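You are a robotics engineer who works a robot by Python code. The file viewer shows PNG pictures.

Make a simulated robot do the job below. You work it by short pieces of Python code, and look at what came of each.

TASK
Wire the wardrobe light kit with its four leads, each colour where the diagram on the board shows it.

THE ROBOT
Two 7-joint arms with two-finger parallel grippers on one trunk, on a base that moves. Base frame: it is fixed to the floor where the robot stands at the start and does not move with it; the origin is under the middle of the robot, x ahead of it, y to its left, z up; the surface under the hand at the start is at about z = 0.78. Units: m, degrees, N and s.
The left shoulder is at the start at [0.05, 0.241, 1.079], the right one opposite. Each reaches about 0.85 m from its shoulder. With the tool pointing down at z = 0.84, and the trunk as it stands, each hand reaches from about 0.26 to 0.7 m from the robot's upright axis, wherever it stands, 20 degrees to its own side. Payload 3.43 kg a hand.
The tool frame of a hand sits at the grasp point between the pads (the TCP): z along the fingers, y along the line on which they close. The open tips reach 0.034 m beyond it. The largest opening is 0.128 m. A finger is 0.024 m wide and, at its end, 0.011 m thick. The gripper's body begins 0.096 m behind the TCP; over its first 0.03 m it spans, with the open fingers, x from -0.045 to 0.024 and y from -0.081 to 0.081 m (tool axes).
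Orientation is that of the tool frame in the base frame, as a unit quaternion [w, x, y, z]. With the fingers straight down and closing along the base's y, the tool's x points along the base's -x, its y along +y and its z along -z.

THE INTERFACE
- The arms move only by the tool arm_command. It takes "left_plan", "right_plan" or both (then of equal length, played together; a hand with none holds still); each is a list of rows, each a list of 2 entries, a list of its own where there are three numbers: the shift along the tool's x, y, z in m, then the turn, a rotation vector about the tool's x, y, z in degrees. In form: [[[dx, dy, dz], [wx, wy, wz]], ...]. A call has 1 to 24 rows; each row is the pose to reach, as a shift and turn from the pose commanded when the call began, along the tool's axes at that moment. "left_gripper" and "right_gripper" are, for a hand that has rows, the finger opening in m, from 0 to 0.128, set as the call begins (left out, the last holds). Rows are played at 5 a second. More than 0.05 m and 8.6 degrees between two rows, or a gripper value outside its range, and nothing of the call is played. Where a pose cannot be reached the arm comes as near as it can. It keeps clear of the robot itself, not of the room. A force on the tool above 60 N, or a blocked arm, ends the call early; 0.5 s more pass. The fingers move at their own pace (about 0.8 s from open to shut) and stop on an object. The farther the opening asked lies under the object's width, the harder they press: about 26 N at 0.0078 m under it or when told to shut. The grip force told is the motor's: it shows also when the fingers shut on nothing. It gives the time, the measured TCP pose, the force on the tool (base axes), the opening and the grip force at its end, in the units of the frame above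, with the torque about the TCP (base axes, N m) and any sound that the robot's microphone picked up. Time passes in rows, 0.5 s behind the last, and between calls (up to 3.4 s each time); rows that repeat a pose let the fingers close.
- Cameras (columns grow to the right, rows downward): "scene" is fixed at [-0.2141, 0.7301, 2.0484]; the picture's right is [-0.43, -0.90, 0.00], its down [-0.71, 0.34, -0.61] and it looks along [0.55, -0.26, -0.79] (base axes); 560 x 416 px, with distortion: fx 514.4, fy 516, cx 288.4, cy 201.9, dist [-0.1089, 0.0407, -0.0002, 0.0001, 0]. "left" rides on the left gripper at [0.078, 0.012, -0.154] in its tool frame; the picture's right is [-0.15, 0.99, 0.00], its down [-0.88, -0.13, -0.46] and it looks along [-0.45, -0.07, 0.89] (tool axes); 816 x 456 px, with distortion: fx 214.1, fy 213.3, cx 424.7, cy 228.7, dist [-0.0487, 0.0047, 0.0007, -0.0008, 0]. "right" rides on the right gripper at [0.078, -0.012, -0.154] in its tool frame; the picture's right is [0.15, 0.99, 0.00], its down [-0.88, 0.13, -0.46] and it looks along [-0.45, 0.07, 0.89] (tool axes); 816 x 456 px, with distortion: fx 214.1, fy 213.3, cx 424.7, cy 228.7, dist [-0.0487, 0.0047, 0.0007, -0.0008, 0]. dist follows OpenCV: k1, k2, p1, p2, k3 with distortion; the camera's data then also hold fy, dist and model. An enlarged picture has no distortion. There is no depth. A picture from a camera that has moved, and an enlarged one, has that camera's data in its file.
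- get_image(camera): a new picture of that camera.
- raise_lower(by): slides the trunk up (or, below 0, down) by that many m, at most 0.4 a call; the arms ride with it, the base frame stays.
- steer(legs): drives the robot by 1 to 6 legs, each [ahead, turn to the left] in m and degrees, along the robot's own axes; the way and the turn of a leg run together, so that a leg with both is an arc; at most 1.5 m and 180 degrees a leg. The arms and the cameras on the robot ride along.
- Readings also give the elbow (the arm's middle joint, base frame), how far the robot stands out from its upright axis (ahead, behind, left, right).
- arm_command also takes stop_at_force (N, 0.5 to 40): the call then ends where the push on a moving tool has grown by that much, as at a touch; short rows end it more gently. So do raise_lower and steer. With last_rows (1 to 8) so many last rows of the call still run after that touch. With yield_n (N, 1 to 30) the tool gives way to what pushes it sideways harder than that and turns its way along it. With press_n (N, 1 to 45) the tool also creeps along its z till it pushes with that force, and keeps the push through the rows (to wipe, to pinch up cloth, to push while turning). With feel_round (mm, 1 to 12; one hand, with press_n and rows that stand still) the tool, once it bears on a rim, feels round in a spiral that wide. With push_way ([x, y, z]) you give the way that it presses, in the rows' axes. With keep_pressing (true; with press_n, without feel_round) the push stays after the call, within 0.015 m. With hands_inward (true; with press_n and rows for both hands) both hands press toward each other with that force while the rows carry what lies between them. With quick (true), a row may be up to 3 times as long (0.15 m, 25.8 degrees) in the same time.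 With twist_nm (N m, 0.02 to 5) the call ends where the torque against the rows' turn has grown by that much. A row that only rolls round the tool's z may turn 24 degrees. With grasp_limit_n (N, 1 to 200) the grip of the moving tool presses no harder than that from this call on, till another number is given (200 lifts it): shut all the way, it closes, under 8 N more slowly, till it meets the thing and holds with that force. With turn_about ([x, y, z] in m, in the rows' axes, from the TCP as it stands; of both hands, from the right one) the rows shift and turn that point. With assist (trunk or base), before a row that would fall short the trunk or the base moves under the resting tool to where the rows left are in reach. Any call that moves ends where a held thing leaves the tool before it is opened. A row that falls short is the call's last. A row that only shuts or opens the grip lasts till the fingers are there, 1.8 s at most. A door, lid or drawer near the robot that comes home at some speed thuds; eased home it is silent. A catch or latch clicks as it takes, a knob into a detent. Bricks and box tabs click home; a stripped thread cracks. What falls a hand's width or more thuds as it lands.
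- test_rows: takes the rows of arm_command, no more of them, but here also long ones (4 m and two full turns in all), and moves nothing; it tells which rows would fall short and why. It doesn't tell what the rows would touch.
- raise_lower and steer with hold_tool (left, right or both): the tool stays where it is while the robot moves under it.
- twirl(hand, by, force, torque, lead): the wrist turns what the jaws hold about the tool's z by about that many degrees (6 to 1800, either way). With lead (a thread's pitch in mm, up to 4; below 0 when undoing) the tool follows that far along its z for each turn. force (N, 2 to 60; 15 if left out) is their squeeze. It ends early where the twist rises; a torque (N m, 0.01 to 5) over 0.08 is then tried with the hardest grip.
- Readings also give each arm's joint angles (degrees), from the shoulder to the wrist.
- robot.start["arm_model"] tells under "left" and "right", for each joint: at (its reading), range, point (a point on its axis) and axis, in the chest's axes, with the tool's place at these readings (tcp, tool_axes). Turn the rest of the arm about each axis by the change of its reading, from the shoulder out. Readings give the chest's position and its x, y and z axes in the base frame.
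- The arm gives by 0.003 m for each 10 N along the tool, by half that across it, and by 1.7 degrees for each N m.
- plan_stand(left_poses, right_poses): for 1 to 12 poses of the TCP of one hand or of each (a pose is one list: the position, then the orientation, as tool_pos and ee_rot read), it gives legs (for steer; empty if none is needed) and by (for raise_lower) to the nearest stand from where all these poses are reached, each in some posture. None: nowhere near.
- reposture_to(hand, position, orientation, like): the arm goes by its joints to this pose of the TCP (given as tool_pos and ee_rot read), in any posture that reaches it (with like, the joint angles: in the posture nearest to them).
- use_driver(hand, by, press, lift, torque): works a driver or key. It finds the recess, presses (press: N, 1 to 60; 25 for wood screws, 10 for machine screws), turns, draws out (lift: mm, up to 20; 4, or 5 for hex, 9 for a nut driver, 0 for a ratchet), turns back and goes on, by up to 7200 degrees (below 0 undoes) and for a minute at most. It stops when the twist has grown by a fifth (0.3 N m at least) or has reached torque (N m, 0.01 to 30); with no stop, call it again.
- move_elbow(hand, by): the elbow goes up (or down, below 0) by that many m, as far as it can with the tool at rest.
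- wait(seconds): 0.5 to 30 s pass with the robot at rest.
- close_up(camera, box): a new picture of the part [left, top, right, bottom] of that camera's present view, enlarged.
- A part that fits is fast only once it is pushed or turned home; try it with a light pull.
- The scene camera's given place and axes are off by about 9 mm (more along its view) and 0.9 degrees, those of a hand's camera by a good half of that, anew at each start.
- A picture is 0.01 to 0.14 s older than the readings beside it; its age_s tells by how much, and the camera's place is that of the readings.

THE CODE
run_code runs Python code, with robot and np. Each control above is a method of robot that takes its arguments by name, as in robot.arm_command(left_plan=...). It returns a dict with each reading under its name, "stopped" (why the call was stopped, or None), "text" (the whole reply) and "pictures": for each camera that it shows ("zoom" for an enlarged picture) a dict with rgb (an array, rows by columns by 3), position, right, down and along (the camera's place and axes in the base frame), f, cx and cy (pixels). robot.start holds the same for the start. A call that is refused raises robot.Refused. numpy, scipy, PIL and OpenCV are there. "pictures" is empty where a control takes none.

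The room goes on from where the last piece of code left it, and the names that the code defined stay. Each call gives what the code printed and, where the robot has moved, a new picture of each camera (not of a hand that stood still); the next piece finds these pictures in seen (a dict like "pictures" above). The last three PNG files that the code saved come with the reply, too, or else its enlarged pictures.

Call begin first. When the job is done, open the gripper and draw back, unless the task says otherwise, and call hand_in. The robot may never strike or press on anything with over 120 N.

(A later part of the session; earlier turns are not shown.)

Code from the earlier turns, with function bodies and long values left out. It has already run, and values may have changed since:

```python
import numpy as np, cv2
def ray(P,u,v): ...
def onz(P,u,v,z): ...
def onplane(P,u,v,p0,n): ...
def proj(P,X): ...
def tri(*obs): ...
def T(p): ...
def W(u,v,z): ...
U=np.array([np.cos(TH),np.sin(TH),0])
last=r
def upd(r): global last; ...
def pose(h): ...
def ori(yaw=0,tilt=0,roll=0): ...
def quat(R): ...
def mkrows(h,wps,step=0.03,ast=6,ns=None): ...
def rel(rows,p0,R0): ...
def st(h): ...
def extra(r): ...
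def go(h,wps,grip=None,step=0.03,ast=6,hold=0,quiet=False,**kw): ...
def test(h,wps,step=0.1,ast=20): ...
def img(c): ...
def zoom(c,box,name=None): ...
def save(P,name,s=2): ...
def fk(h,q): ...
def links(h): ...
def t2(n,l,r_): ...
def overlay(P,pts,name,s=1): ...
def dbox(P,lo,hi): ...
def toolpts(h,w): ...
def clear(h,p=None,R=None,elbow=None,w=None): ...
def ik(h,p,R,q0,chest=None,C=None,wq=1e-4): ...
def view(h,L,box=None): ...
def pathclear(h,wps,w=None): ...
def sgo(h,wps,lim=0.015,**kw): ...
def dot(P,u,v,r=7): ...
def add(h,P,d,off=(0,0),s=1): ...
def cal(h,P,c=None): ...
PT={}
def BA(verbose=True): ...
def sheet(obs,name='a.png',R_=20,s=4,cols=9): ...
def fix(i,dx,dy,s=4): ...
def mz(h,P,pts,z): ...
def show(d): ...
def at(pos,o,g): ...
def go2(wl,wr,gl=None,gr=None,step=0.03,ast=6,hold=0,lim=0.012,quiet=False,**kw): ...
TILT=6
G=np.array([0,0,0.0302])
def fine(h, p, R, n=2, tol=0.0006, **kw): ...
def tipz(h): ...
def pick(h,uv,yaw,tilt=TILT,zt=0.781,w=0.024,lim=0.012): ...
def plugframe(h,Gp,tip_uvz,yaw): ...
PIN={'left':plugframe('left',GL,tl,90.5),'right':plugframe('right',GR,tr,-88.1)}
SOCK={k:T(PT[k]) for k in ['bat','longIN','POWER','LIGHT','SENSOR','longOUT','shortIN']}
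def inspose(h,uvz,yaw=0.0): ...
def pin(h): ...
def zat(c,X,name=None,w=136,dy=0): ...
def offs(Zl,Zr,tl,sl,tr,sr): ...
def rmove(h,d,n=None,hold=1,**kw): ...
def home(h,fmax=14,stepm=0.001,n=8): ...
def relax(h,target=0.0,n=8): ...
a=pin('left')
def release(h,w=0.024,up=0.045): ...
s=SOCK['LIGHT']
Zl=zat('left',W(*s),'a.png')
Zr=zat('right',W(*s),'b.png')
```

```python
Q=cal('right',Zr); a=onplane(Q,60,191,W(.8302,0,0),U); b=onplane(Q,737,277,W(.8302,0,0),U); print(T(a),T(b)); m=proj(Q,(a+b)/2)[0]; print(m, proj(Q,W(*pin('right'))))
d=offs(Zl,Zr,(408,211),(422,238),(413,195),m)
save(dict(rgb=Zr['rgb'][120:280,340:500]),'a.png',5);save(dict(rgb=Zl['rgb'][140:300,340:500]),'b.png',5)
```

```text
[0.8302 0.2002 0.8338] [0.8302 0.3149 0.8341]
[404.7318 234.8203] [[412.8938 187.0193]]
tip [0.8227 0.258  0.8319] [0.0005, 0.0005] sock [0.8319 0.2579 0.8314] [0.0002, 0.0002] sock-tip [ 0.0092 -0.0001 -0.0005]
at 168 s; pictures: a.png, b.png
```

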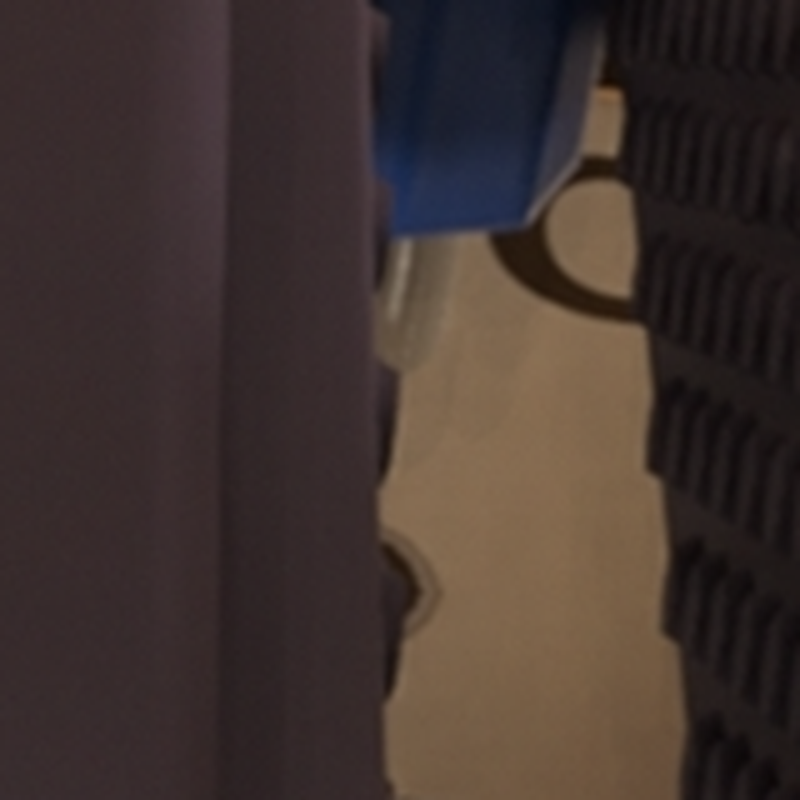

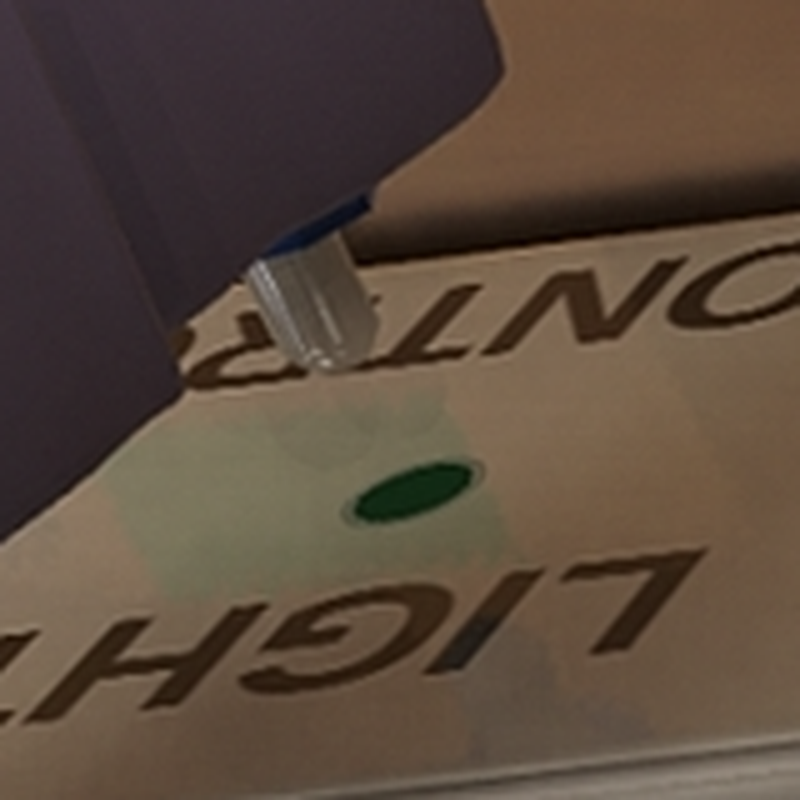

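```python
def push_home(h,travel,fmax=15):
    r=rmove(h,[travel+0.004,0,0],n=min(23,int((travel+0.004)/0.001)),stop_at_force=12); heard='heard' in r['text']
    k=0
    for i in range(12):
        F=T(last[h+'_contact_force'])
        if -F[0]>fmax or (heard and -F[0]>8): break
        r=rmove(h,[0.0012,np.clip(F[1]*0.0001,-.0005,.0005),np.clip(F[2]*0.0001,-.0005,.0005)],hold=3); heard|='heard' in r['text']
    print('heard',heard); return heard
rmove('right',[0.0,-0.0002,-0.0005])
ok=push_home('right',0.0092+0.0095)
Zl=zat('left',W(*s),'a.png'); Zr=zat('right',W(*s),'b.png')
```

```text
right pin [0.8231 0.2578 0.8301] F [ 0.3 -0.1 -0.9] Tq [ 0.01 -0.01  0.01] w 0.0105
  >> right joints allow a turn about the tool's z of: [290.0, -50.0]
  >> stopped in row 21 (right hand): the force on the tool changed by as much as was asked; the commanded pose now lies on the row's line, as far along as the tool got
right pin [0.8384 0.2574 0.8301] F [-2.6  1.4 -0.1] Tq [0.01 0.06 0.04] w 0.0105
right pin [0.8384 0.2573 0.8302] F [-2.8  2.  -3.4] Tq [-0.01  0.12  0.03] w 0.0105
right pin [0.8384 0.2573 0.8301] F [-6.4  0.  -0.8] Tq [0.05 0.18 0.05] w 0.0105
right pin [0.8384 0.2574 0.8301] F [-8.  -0.5 -0.4] Tq [-0.03  0.24 -0.03] w 0.0105
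right pin [0.8385 0.2574 0.8301] F [-10.1  -0.8  -0.7] Tq [-0.05  0.32 -0.01] w 0.0105
right pin [0.838  0.2585 0.8301] F [-8.3 -0.2 -0.5] Tq [ 0.01  0.28 -0.03] w 0.0105
  >> right joints allow a turn about the tool's z of: [290.0, -50.0]
  >> heard: snap
right pin [0.8403 0.2591 0.8301] F [-8.8 -0.   1.1] Tq [-0.03  0.24 -0.05] w 0.0105
heard True
at 178 s; pictures: scene, right, a.png, b.png
```

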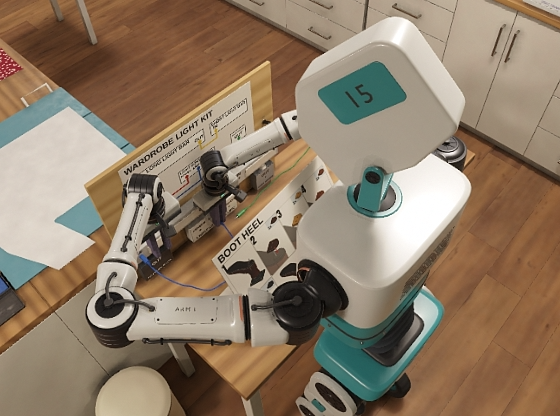

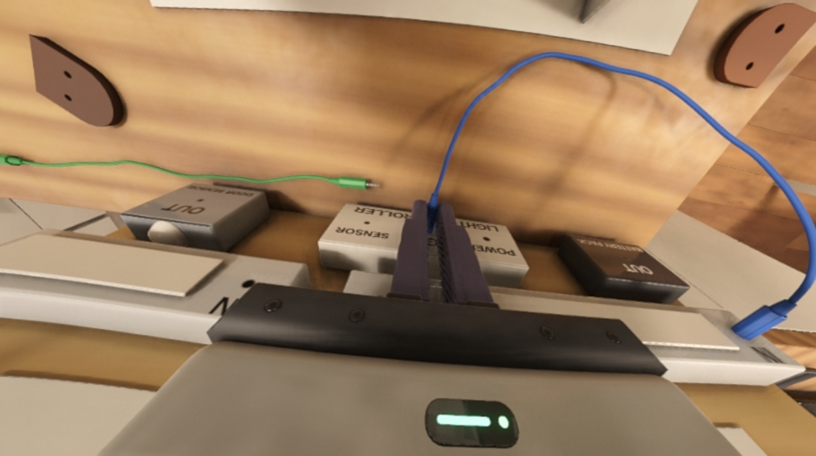

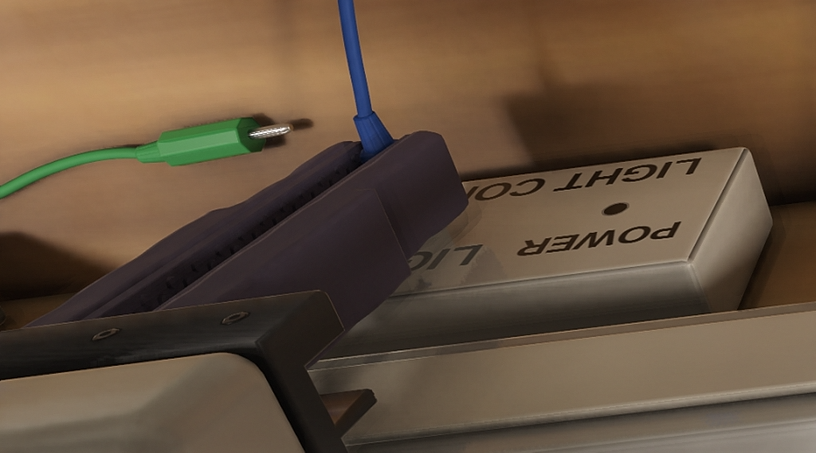

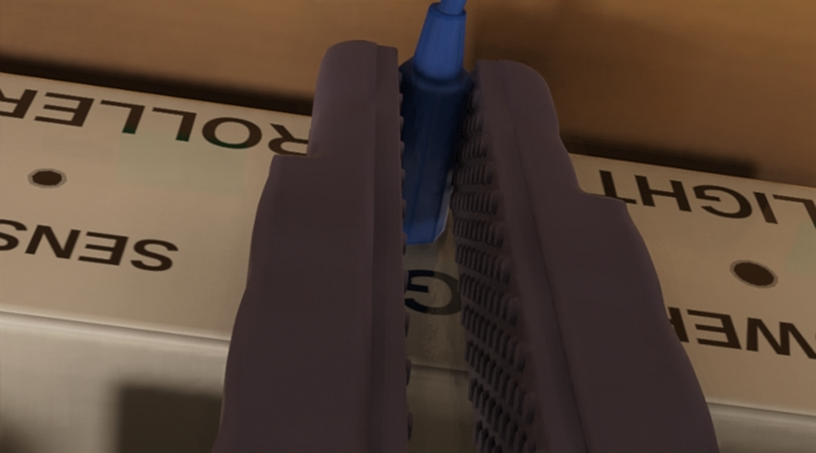

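```python
def finish(h):
    home(h,fmax=11.5,stepm=0.0012,n=4)
    relax(h); a=pin(h); relax(h,3.5); print('pull moved',(pin(h)-a).round(4),'F',T(last[h+'_contact_force']).round(1)); relax(h)
finish('right')
release('right',up=0.035)
sgo('right',[at((0.785,0.258,0.93),(0,3),G),at((0.775,0.24,0.98),(0,3),G)],quiet=True); st('right')
Zr=zat('right',W(*s),'b.png'); Zl=zat('left',W(*s),'a.png'); Zr2=zat('right',W(*SOCK['longIN']),'c.png')
```

```text
right pin [0.841  0.2584 0.83  ] F [-10.3  -1.4   2.3] Tq [-0.03  0.25 -0.06] w 0.0105
right pin [0.8409 0.2584 0.8299] F [-11.7   0.1   2.1] Tq [-0.01  0.28 -0.05] w 0.0105
right pin [0.8409 0.2585 0.83  ] F [-8.3 -0.6 -0.5] Tq [-0.01  0.28 -0.01] w 0.0105
right pin [0.8409 0.2584 0.8301] F [-0.2  2.  -3.3] Tq [0.03 0.12 0.01] w 0.0105
right pin [0.8409 0.2583 0.8301] F [-0.6  0.1  2.3] Tq [-0.02  0.01 -0.04] w 0.0105
right pin [0.8409 0.2583 0.8301] F [ 0.1 -0.1  2.1] Tq [ 0.01 -0.06 -0.06] w 0.0105
right pin [0.8409 0.2583 0.8301] F [0.5 0.1 1.1] Tq [-0.03 -0.02  0.05] w 0.0105
right pin [0.8408 0.2584 0.8301] F [ 2.9  1.8 -0.8] Tq [ 0.02 -0.03  0.02] w 0.0105
right pin [0.8408 0.2584 0.8301] F [ 2.3  0.1 -1.4] Tq [ 0.03 -0.04 -0.04] w 0.0105
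right pin [0.8408 0.2584 0.8301] F [ 2.4  1.3 -1.2] Tq [-0.01 -0.07 -0.01] w 0.0105
right pin [0.8419 0.2582 0.8295] F [ 3.9 -0.4 -0.2] Tq [ 0.05 -0.07  0.  ] w 0.0105
pull moved [ 0.001  -0.     -0.0006] F [ 3.9 -0.4 -0.2]
right pin [0.842  0.2582 0.8295] F [ 2.9 -1.2  0.1] Tq [ 0.   -0.02 -0.03] w 0.0105
right pin [0.842  0.2583 0.8294] F [-2.1 -2.5  1.2] Tq [-0.05  0.02 -0.06] w 0.0105
right pin [0.842  0.2583 0.8295] F [ 0.5 -0.5 -0.2] Tq [-0.05 -0.   -0.07] w 0.0105
right uvz [0.802  0.2589 0.8947] yaw -0.3 tilt 6.4 roll -0.1 F [-0.3 -0.7  0. ] w 0.0248 gf 0.0 q [88.2, -0.6, -108.2, 64.4, -89.9, 70.3, -113.5] elb [0.632 0.012 1.216] | stop: None
   path {'card': 0.048, 'board': 0.026, 'bars': 0.015, 'low': 0.015} now {'board': 0.046, 'bars': 0.053}
right uvz [0.774  0.239  1.0113] yaw 0.1 tilt 2.8 roll -0.1 F [ 0.4 -0.3 -0.1] w 0.0248 gf 0.1 q [99.4, 6.8, -100.6, 76.1, -81.4, 82.0, -112.1] elb [ 0.632 -0.028  1.279] | stop: None
at 195 s; pictures: scene, right, b.png, a.png, c.png
```

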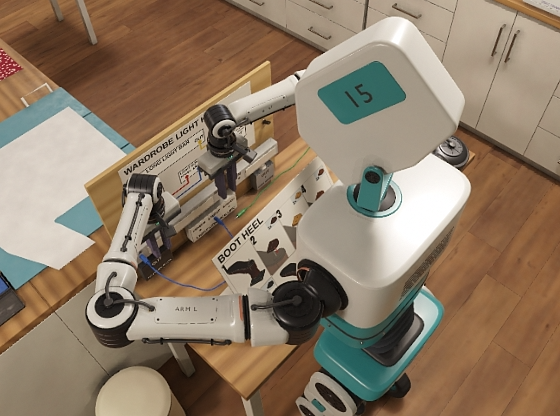

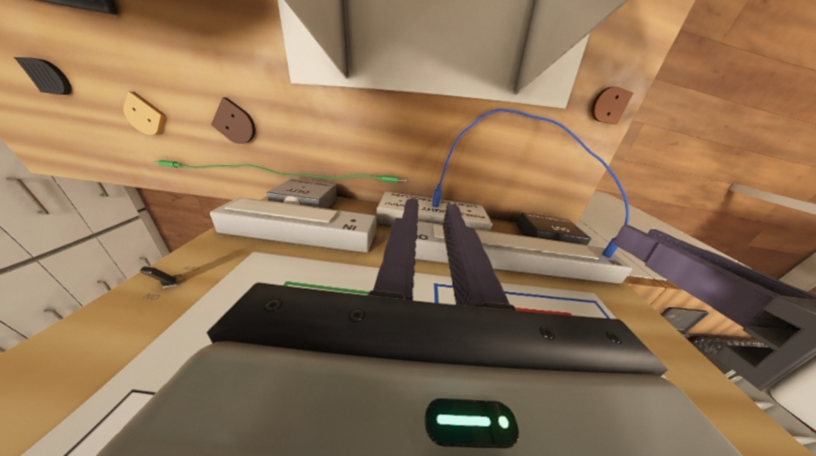

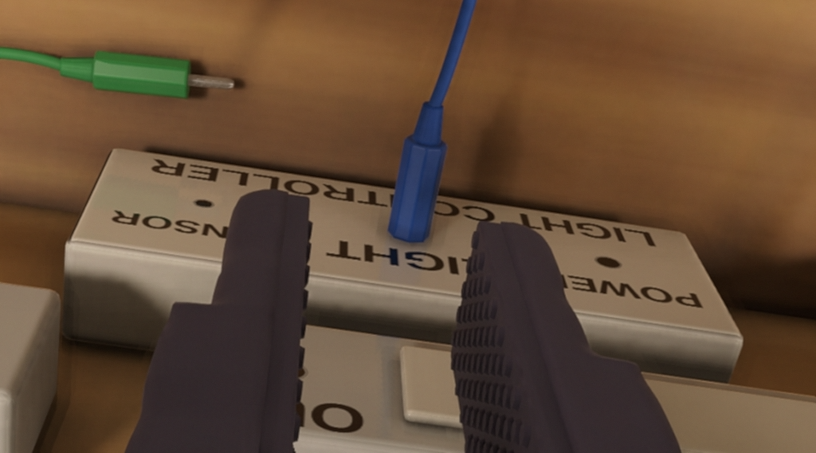

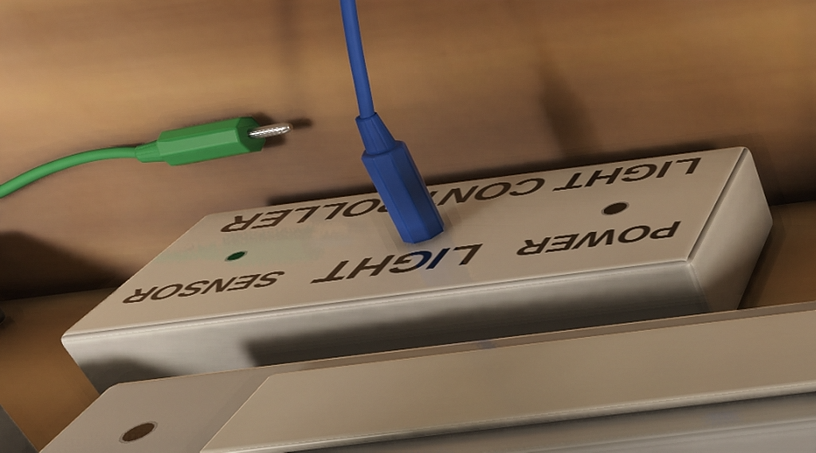

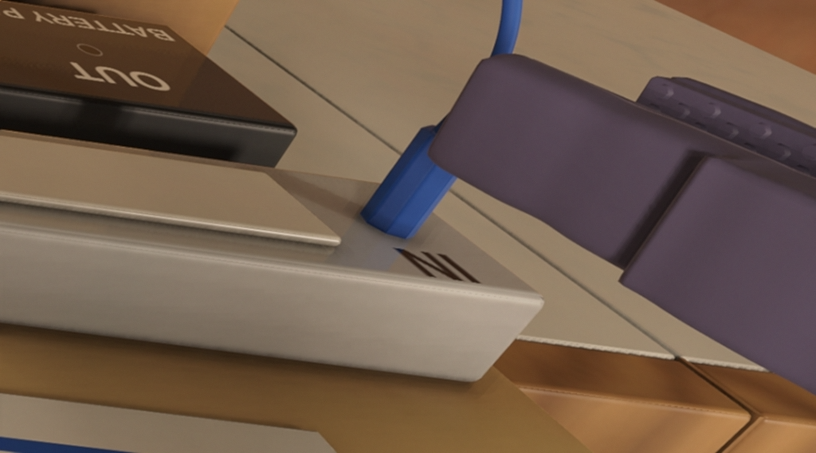

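```python
def baseuv():
    x,y,hd=last['robot x, y, heading']; t=T([x,y,0]); return t[0],t[1],hd-21.0
def drive(legs,**kw):
    r=upd(robot.steer(legs=legs,**kw))
    if r['stopped'] or 'heard' in r['text']: extra(r)
    print('base',np.round(baseuv(),3)); return r
def sidestep(v,uback=0.07):
    u0,v0,hd=baseuv()
    if u0>uback+0.01: drive([[uback-u0,0]])
    u0,v0,hd=baseuv(); sg=np.sign(v-v0)
    r=drive([[0,90*sg-hd],[abs(v-v0),0],[0,-90*sg]])
    if r['stopped']: raise Exception('stopped')
def approach(u,**kw):
    u0,v0,hd=baseuv()
    if abs(hd)>1: drive([[0,-hd]])
    u0,v0,hd=baseuv(); drive([[u-u0,0]],**kw)
go2([(W(0.765,0.46,1.10),ori(0,5)),(W(0.74,0.42,1.20),ori(0,12))],[(W(0.765,0.18,1.10),ori(0,5)),(W(0.74,0.05,1.20),ori(0,12))],gl=0.04,gr=0.04)
sidestep(-0.16)
st('left');st('right')
```

```text
path left {'board': 0.054, 'bars': 0.05}
  path right {'board': 0.047, 'bars': 0.059}
left uvz [0.7402 0.4187 1.2011] yaw 0.1 tilt 12.2 roll 0.2 F [-0.3  0.   0.3] w 0.0394 gf 0.0 q [115.9, 42.3, -86.3, 100.7, 102.4, -100.9, 60.1] elb [0.543 0.663 1.34 ] | stop: None
      {}
right uvz [0.7402 0.0506 1.1986] yaw -0.0 tilt 11.9 roll 0.1 F [-0.2 -0.2  0.4] w 0.0396 gf 0.0 q [120.5, 40.5, -92.8, 100.4, -74.4, 96.4, -119.7] elb [ 0.537 -0.199  1.357] | stop: None
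      {}
base [0.07  0.228 0.   ]
base [ 0.068 -0.155 -0.4  ]
left uvz [0.5388 0.0305 1.1999] yaw -0.1 tilt 12.2 roll 0.1 F [ 0.2 -0.3  0.4] w 0.0394 gf 0.1 q [115.6, 42.4, -86.1, 100.7, 102.3, -100.9, 60.0] elb [0.342 0.276 1.337] | stop: None
right uvz [ 0.5354 -0.3392  1.1987] yaw -0.2 tilt 12.0 roll 0.1 F [ 0.8 -0.1 -0.7] w 0.0396 gf 0.0 q [120.4, 40.4, -92.6, 100.3, -74.5, 96.6, -119.7] elb [ 0.332 -0.592  1.356] | stop: None
at 210 s; pictures: scene, right, left
```

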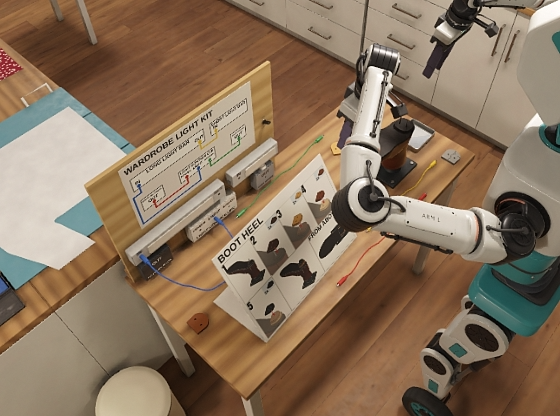

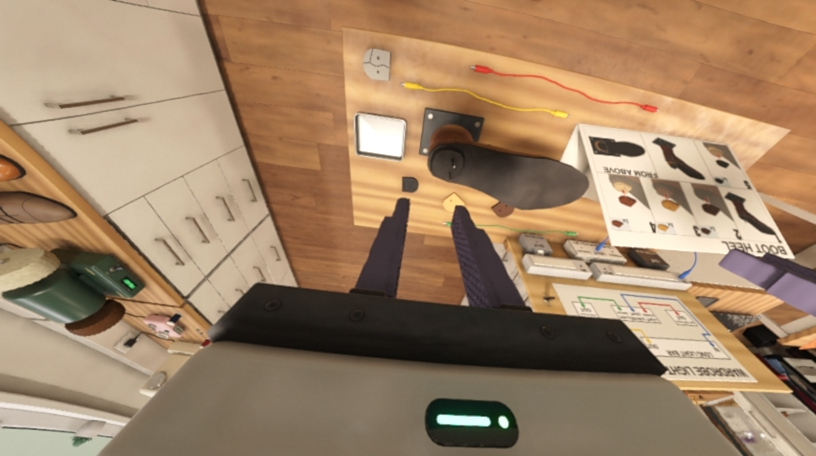

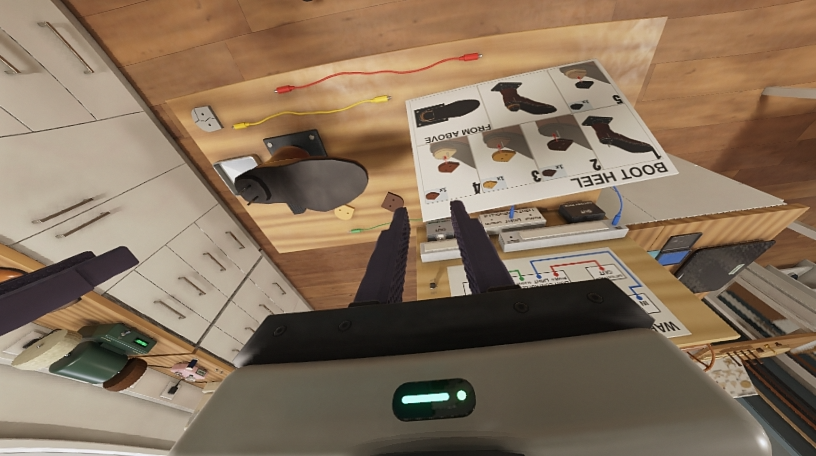

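```python
Pa,Pb=cal('left',seen['left']),cal('right',seen['right'])
for n,l,r_ in [('toe',(368,176),(588,185)),('heel',(235,182),(428,163)),('redL',(472,57),(649,108)),('redR',(284,89),(483,69)),('yelL',(381,99),(560,114)),('yelR',(240,126),(412,86))]:
    X,e=tri((Pa,*l),(Pb,*r_)); print(n,T(X),e)
zoom('right',[385,55,521,131],'a.png'); zoom('left',[355,40,491,116],'b.png')
approach(0.275); st('left'); st('right')
```

```text
toe [ 0.561  -0.0647  1.0015] [0.0053, 0.0053]
heel [ 0.5653 -0.3395  0.9597] [0.0122, 0.0122]
redL [0.431  0.1566 0.7789] [0.0011, 0.0011]
redR [ 0.4272 -0.2508  0.7894] [0.0004, 0.0004]
yelL [ 0.4809 -0.0491  0.7855] [0.0001, 0.0001]
yelR [ 0.479  -0.3917  0.7926] [0.0007, 0.0007]
base [ 0.278 -0.16  -0.4  ]
left uvz [0.7458 0.0291 1.2007] yaw -0.1 tilt 12.2 roll 0.2 F [ 1.6 -0.1 -0.4] w 0.0394 gf 0.1 q [115.7, 42.4, -86.1, 100.7, 102.3, -101.0, 60.1] elb [0.551 0.274 1.336] | stop: None
right uvz [ 0.7426 -0.3399  1.1992] yaw -0.2 tilt 12.0 roll 0.1 F [-0.3  0.  -0.2] w 0.0396 gf 0.1 q [120.4, 40.4, -92.6, 100.3, -74.5, 96.6, -119.7] elb [ 0.54  -0.593  1.359] | stop: None
at 212 s; pictures: scene, right, left, a.png, b.png
```

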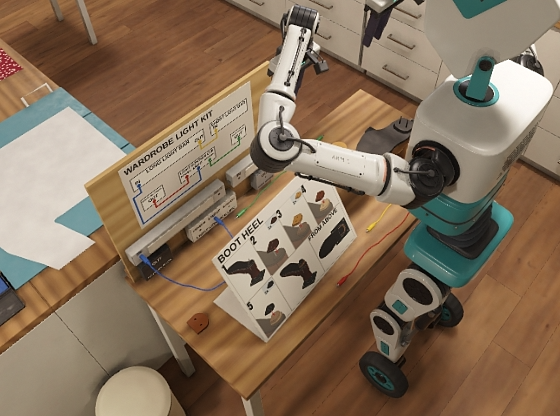

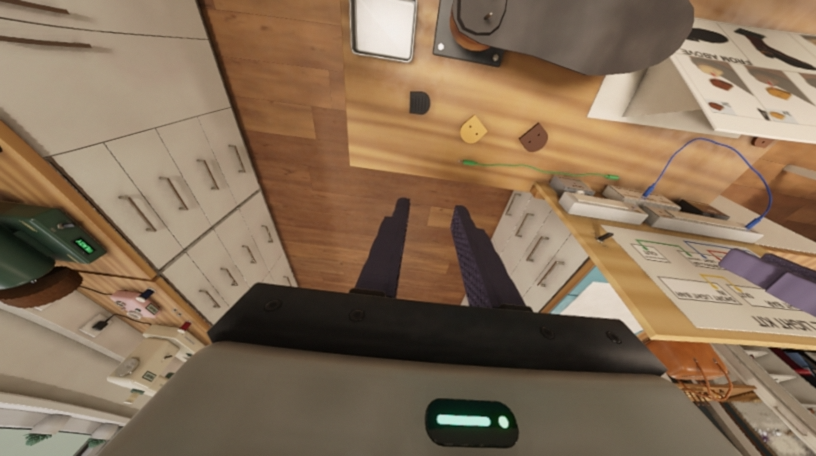

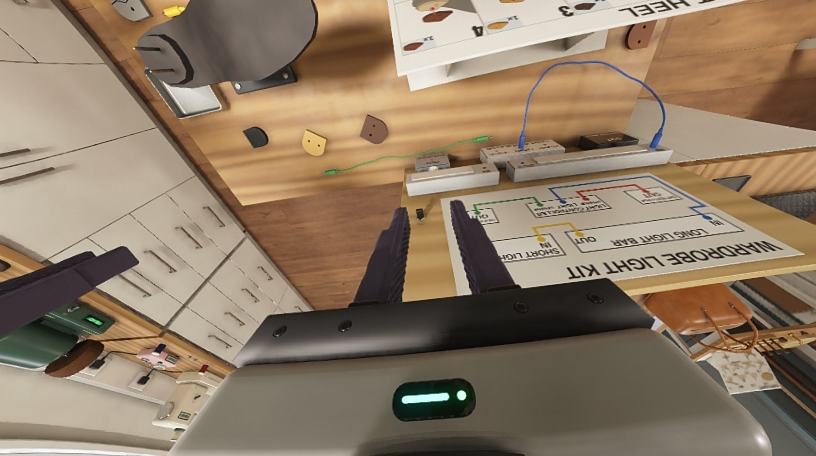

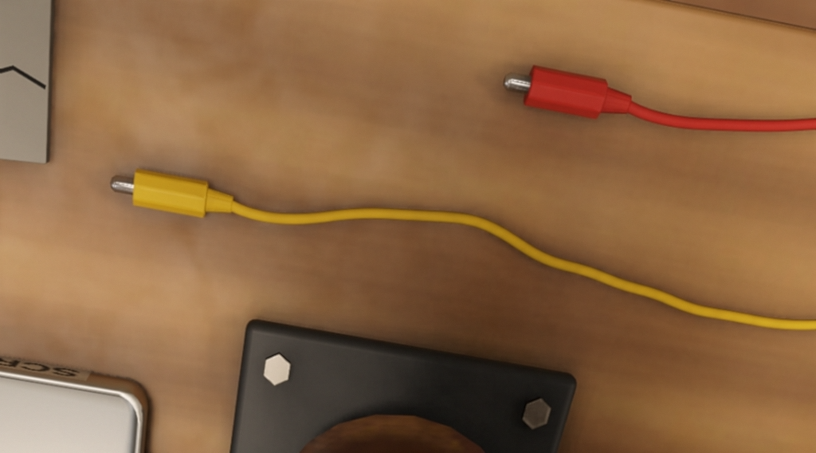

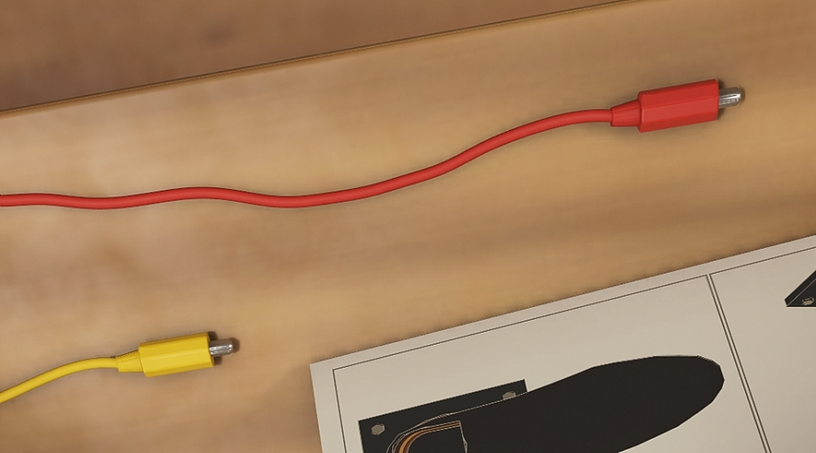

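```python
Q=cal('right',seen['right']); print(T(onz(Q,469,162,0.787)))
test('right',[at((0.80,-0.28,1.0),(-90,TILT),G),at((0.83,-0.235,0.84),(-90,TILT),G),at((0.83,-0.235,0.786),(-90,TILT),G)])
sgo('right',[at((0.80,-0.28,1.0),(-90,TILT),G),at((0.83,-0.235,0.85),(-90,TILT),G)],grip=0.034,hold=1)
Zr=zoom('right',[356,140,492,216],'b.png')
```

```text
[ 0.8353 -0.2262  0.787 ]
every row is in reach
  >> right joints allow a turn about the tool's z of: [210.0, -130.0]
right uvz [ 0.8312 -0.2316  0.8816] yaw -90.0 tilt 6.0 roll 0.2 F [ 0.3  0.7 -0.4] w 0.0336 gf 0.1 q [88.0, 5.8, -111.5, 58.6, -84.0, 75.2, -37.8] elb [ 0.636 -0.416  1.216] | stop: None
   path {} now {}
at 217 s; pictures: scene, right, b.png
```

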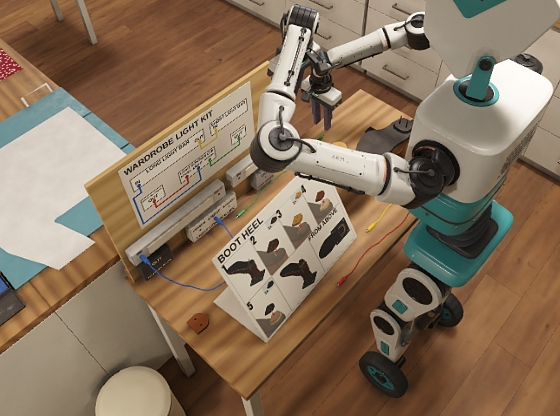

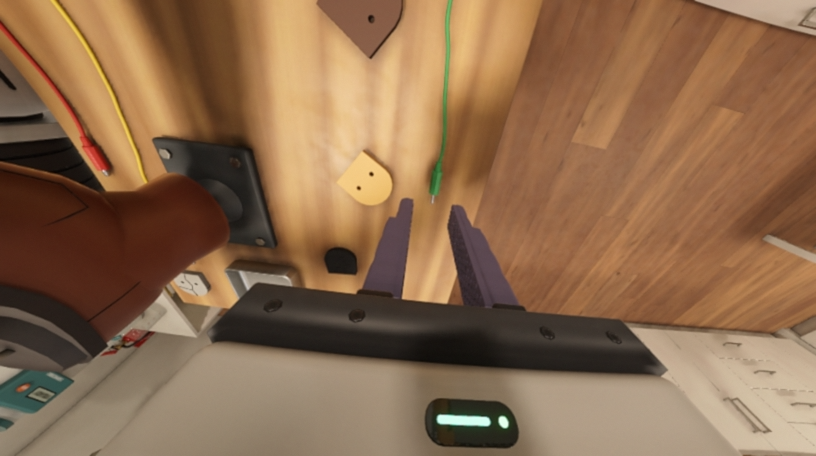

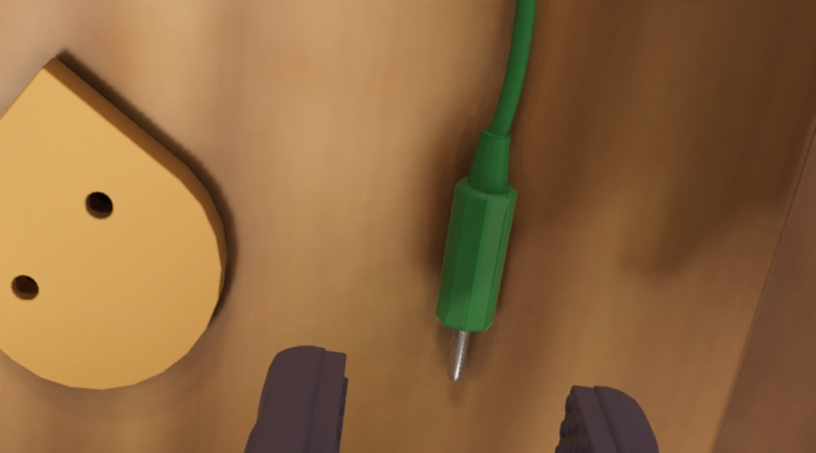

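```python
def plugpose(h,Zm,front,back,tip,z=0.788):
    m=mz(h,Zm,dict(f=front,b=back,t=tip),z); d=m['t']-m['b']; yaw=np.degrees(np.arctan2(d[1],d[0])); d/=np.linalg.norm(d)
    g=m['f']-0.017*d; print(m,'yaw',round(yaw,1),'grip',g,'len',np.linalg.norm(m['f']-m['b']),'pin',np.linalg.norm(m['t']-m['f'])); return g[:2],yaw
show(mz('right',Zr,dict(yB=(99,205),yA=(25,287)),0.789)); print(T(PT['yA']),T(PT['yB']))
g,yaw=plugpose('right',Zr,(465,319),(486,190),(454,380))
pick('right',g,yaw); GR=pose('right'); yawR=yaw
ZgR=zoom('right',[356,180,492,256],'b.png')
```

```text
yB [ 0.763  -0.2282  0.789 ]
   yA [ 0.7486 -0.2474  0.789 ]
[ 0.7508 -0.2481  0.789 ] [ 0.7653 -0.2289  0.789 ]
{'f': array([ 0.8368, -0.2412,  0.788 ]), 'b': array([ 0.8362, -0.2144,  0.788 ]), 't': array([ 0.8368, -0.2551,  0.788 ])} yaw -89.2 grip [ 0.8365 -0.2242  0.788 ] len 0.02680671557651178 pin 0.013899999999999996
{'board': 0.072, 'bars': 0.079}
{'board': 0.073, 'arm-boot': 0.064}
  >> right joints allow a turn about the tool's z of: [210.0, -130.0]
  >> stopped in row 14 (right hand): the force on the tool changed by as much as was asked; the commanded pose now lies on the row's line, as far along as the tool got
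touch z 0.7819 F [-0.546   0.5309 -0.6   ]
right uvz [ 0.8361 -0.2228  0.819 ] yaw -89.1 tilt 6.3 roll 0.1 F [-0.7 -0.5  0.2] w 0.0107 gf 26.1 q [79.9, -0.3, -113.0, 46.5, -86.2, 71.0, -42.5] elb [ 0.631 -0.385  1.169] | stop: None
tipz 0.7838889622643397 {'board': 0.073, 'arm-boot': 0.06}
at 227 s; pictures: scene, right, b.png
```

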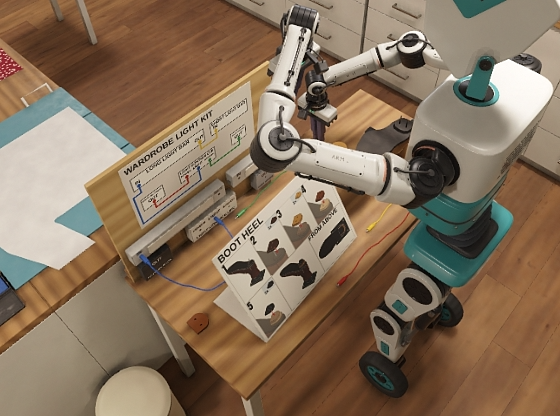

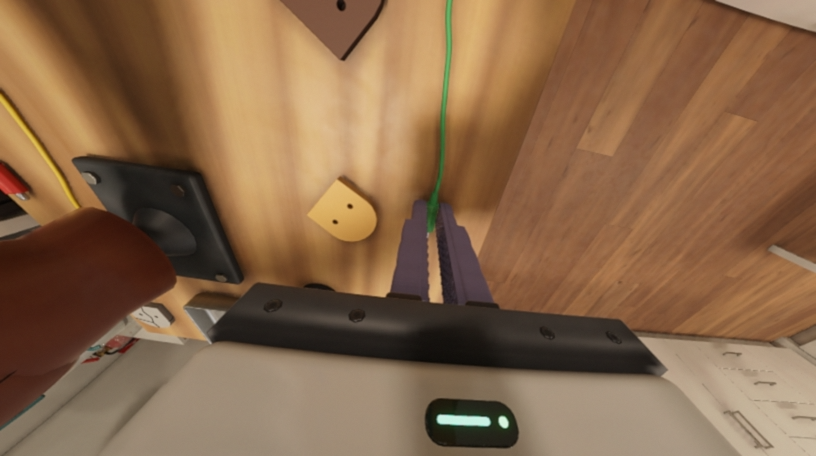

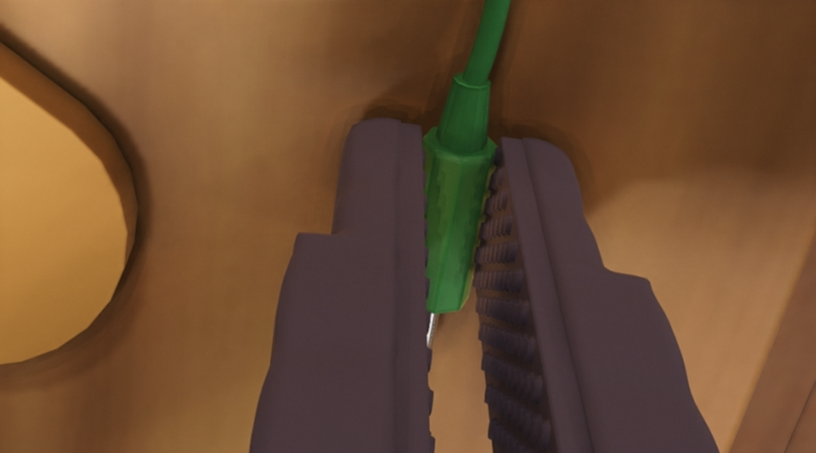

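```python
tr=mz('right',ZgR,dict(t=(426,349)),0.7865)['t']; PIN['right']=plugframe('right',GR,tr,yawR); print(PIN['right'])
wp=[at((0.845,-0.26,0.805),(-90,TILT),G),at((0.85,-0.52,0.805),(-90,TILT),G)]
test('right',wp)
sgo('right',wp,step=0.014)
sgo('left',[at((0.76,-0.06,1.12),(45,TILT),G),at((0.79,-0.13,1.05),(90,TILT),G)],grip=0.034,hold=1)
```

```text
(array([-0.0266,  0.    ,  0.0356]), array([-0.994 ,  0.    ,  0.1097]))
every row is in reach
  >> right joints allow a turn about the tool's z of: [240.0, -100.0]
right uvz [ 0.8501 -0.5162  0.8335] yaw -89.8 tilt 5.9 roll 0.0 F [ 0.5 -0.2 -0.2] w 0.0106 gf 25.8 q [82.8, 35.2, -112.0, 56.8, -86.4, 67.1, -67.5] elb [ 0.587 -0.568  1.192] | stop: None
   path {} now {}
  >> left joints allow a turn about the tool's z of: [320.0, -20.0]
left uvz [ 0.7895 -0.1335  1.0816] yaw 90.1 tilt 5.9 roll -0.0 F [-0.7 -0.2  0.6] w 0.034 gf 0.1 q [106.1, 6.7, -99.3, 69.1, 104.7, -94.3, 151.3] elb [0.63  0.095 1.314] | stop: None
   path {'board': 0.061} now {'board': 0.078}
at 236 s; pictures: scene, right, left
```

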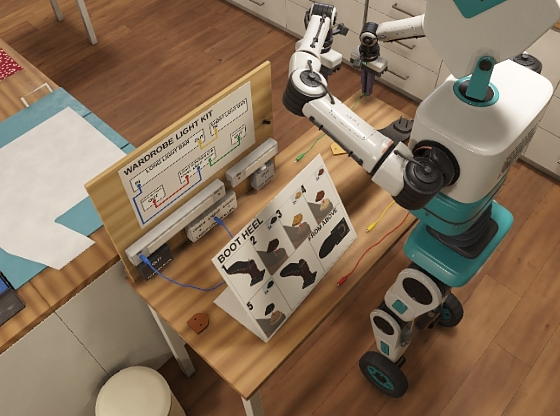

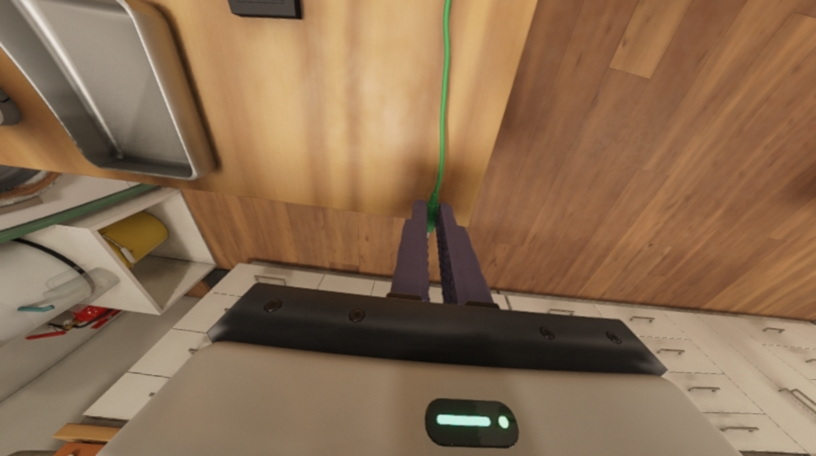

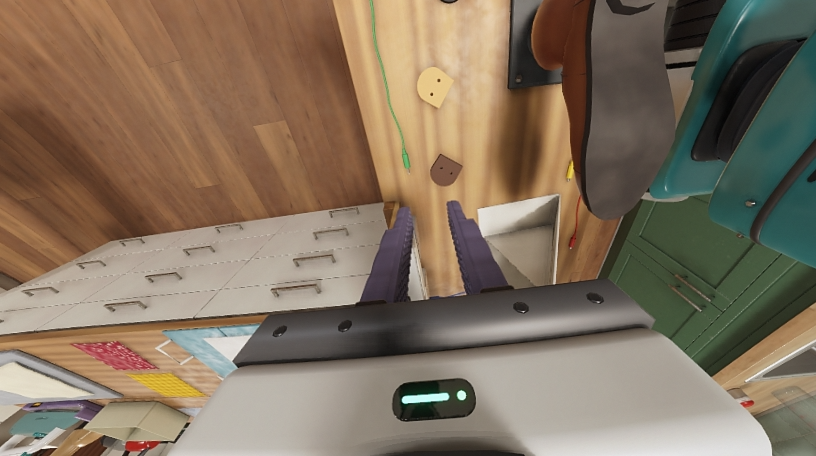

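```python
Q=cal('left',seen['left']); c=T(onz(Q,406,159,0.787)); print(c)
test('left',[at((c[0],c[1],0.86),(90,4),G),at((c[0],c[1],0.782),(90,4),G)])
sgo('left',[at((c[0],c[1]-0.005,0.93),(90,TILT),G)],hold=1)
sgo('left',[at((c[0],c[1]-0.005,0.86),(90,TILT),G)],hold=1)
Zl=zat('left',W(*c),'a.png')
```

```text
[ 0.8291 -0.1218  0.787 ]
every row is in reach
  >> left joints allow a turn about the tool's z of: [310.0, -30.0]
left uvz [ 0.8315 -0.1307  0.9595] yaw 90.0 tilt 5.9 roll 0.1 F [ 0.1 -0.4  0.1] w 0.034 gf 0.1 q [93.3, 2.4, -104.7, 57.3, 97.4, -84.5, 144.3] elb [0.641 0.072 1.243] | stop: None
   path {'board': 0.063} now {'board': 0.064}
  >> left joints allow a turn about the tool's z of: [310.0, -30.0]
left uvz [ 0.828  -0.1304  0.8921] yaw 90.0 tilt 5.9 roll 0.1 F [ 0.  -0.2  0.5] w 0.034 gf 0.1 q [87.0, 0.8, -108.3, 54.5, 94.8, -78.2, 144.2] elb [0.64  0.066 1.212] | stop: None
   path {'board': 0.063} now {'board': 0.064}
at 238 s; pictures: scene, left, a.png
```

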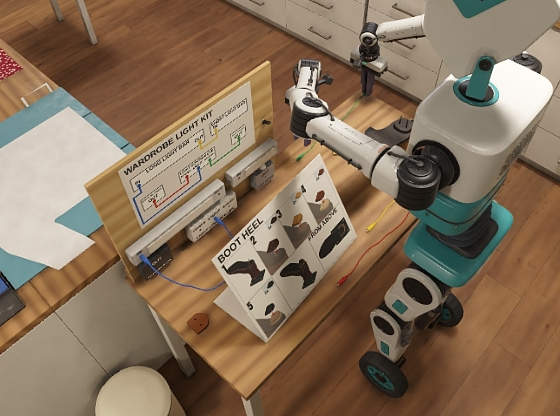

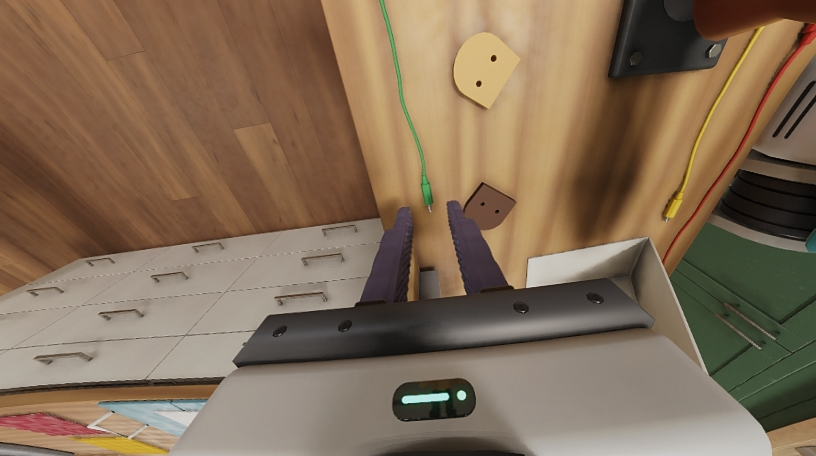

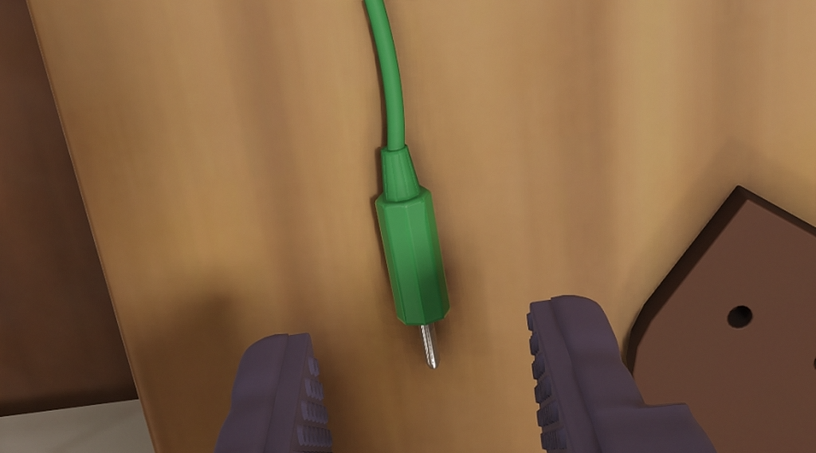

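```python
g,yaw=plugpose('left',Zl,(424,312),(403,200),(434,367))
def pick(h,uv,yaw,tilt=TILT,zt=0.781,w=0.024,lim=0.012):
    R=ori(yaw,tilt); lowc=np.array([0.012 if tilt>=0 else -0.012,0,0.034])
    def P_(z):
        p=W(uv[0],uv[1],0)-R@G; p[2]=z-(R@lowc)[2]; return p
    m=pathclear(h,[(P_(zt+0.02),R),(P_(zt),R)],w); print(m)
    assert not m or min(m.values())>lim
    go(h,[(P_(zt+0.025),R)],grip=w,step=0.012,quiet=True)
    fine(h,P_(zt+0.009),R,tol=0.0012); c=clear(h); print(c)
    assert not c or min(c.values())>lim
    r=rmove(h,[0,0,-0.015],n=15,stop_at_force=2.5); assert r['stopped']
    z0=tipz(h); print('touch z',round(z0,4))
    rmove(h,[0,0,0.001])
    go(h,[(None,None)],grip=0.0,hold=4,quiet=True); st(h); print('tipz',tipz(h),clear(h))
pick('left',g,yaw); GL=pose('left'); yawL=yaw
ZgL=zoom('left',[356,180,492,256],'a.png')
```

```text
{'f': array([ 0.8282, -0.1037,  0.788 ]), 'b': array([ 0.8292, -0.13  ,  0.788 ]), 't': array([ 0.8277, -0.0897,  0.788 ])} yaw 92.1 grip [ 0.8288 -0.1207  0.788 ] len 0.026319004540445678 pin 0.0140089257261219
{'board': 0.056, 'bars': 0.066}
{'board': 0.057, 'bars': 0.066, 'arm-card': 0.052, 'arm-boot': 0.073}
  >> left joints allow a turn about the tool's z of: [310.0, -30.0]
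  >> stopped in row 13 (left hand): the force on the tool changed by as much as was asked; the commanded pose now lies on the row's line, as far along as the tool got
left pin [ 0.8276 -0.0945  0.784 ] F [-0.4 -0.  -0.5] Tq [-0.   -0.01  0.03] w 0.0239
touch z 0.7805
left pin [ 0.8271 -0.0958  0.7852] F [-0.1 -0.1 -0.7] Tq [-0.01  0.04 -0.01] w 0.0239
left uvz [ 0.8282 -0.1253  0.8166] yaw 91.9 tilt 5.5 roll -0.0 F [-0.4 -0.2 -0.5] w 0.0107 gf 25.7 q [78.9, -1.9, -111.1, 46.1, 92.6, -71.8, 142.4] elb [0.634 0.049 1.164] | stop: None
tipz 0.7816012139019292 {'board': 0.057, 'bars': 0.067, 'arm-card': 0.045, 'arm-boot': 0.067}
at 247 s; pictures: scene, left, a.png
```

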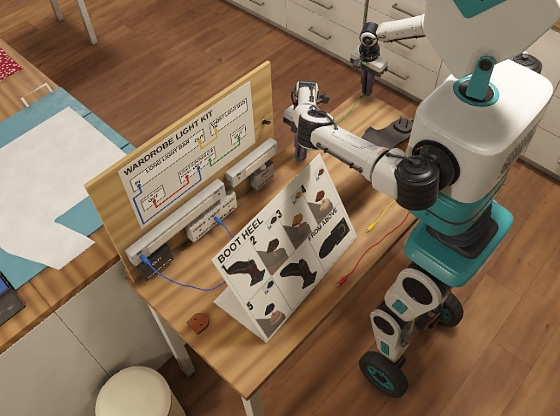

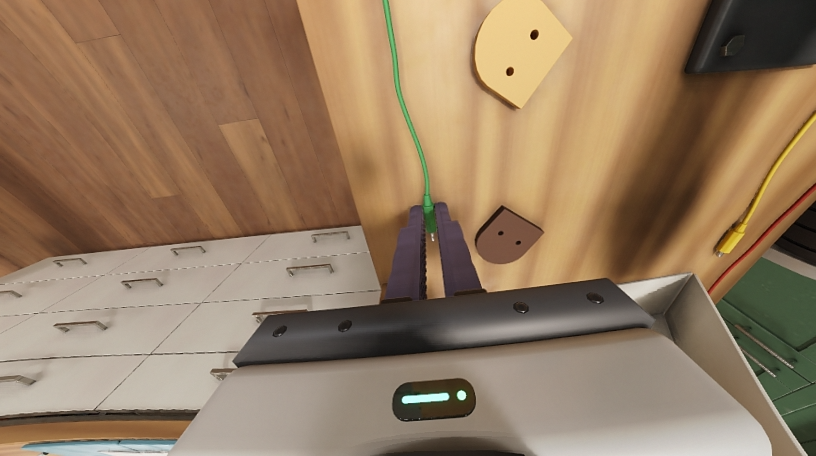

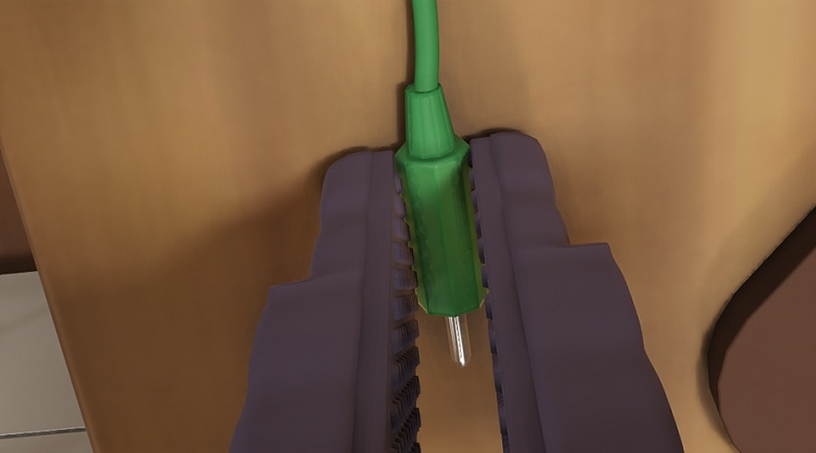

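```python
tl=mz('left',ZgL,dict(t=(461,365)),0.7865)['t']; PIN['left']=plugframe('left',GL,tl,yawL); print(PIN)
go2([at((0.825,-0.125,0.84),(90,TILT),G),at((0.81,-0.14,0.93),(60,TILT),G),at((0.79,-0.14,1.03),(20,TILT),G),at((0.77,-0.09,1.12),(0,8),G),at((0.765,-0.03,1.19),(0,12),G)],
    [at((0.835,-0.50,0.84),(-90,TILT),G),at((0.81,-0.46,0.93),(-60,TILT),G),at((0.79,-0.41,1.03),(-20,TILT),G),at((0.77,-0.35,1.12),(0,8),G),at((0.765,-0.29,1.19),(0,12),G)],step=0.02,ast=5,hold=1)
```

```text
{'left': (array([-0.0329,  0.    ,  0.0334]), array([-0.9953,  0.    ,  0.0964])), 'right': (array([-0.0266,  0.    ,  0.0356]), array([-0.994 ,  0.    ,  0.1097]))}
  path left {'board': 0.058, 'bars': 0.068}
  path right {}
left uvz [ 0.7595 -0.0314  1.2217] yaw 0.2 tilt 11.8 roll 0.5 F [-0.7  0.3 -1.2] w 0.0107 gf 26.1 q [118.6, 30.6, -87.8, 91.6, 104.7, -100.7, 63.0] elb [0.574 0.22  1.364] | stop: None
      {}
right uvz [ 0.7592 -0.2914  1.222 ] yaw -0.0 tilt 12.1 roll 0.2 F [-0.4 -0.5 -0.7] w 0.0106 gf 26.2 q [122.1, 30.5, -92.7, 91.3, -72.4, 96.7, -118.9] elb [ 0.561 -0.542  1.378] | stop: None
      {}
at 254 s; pictures: scene, right, left
```

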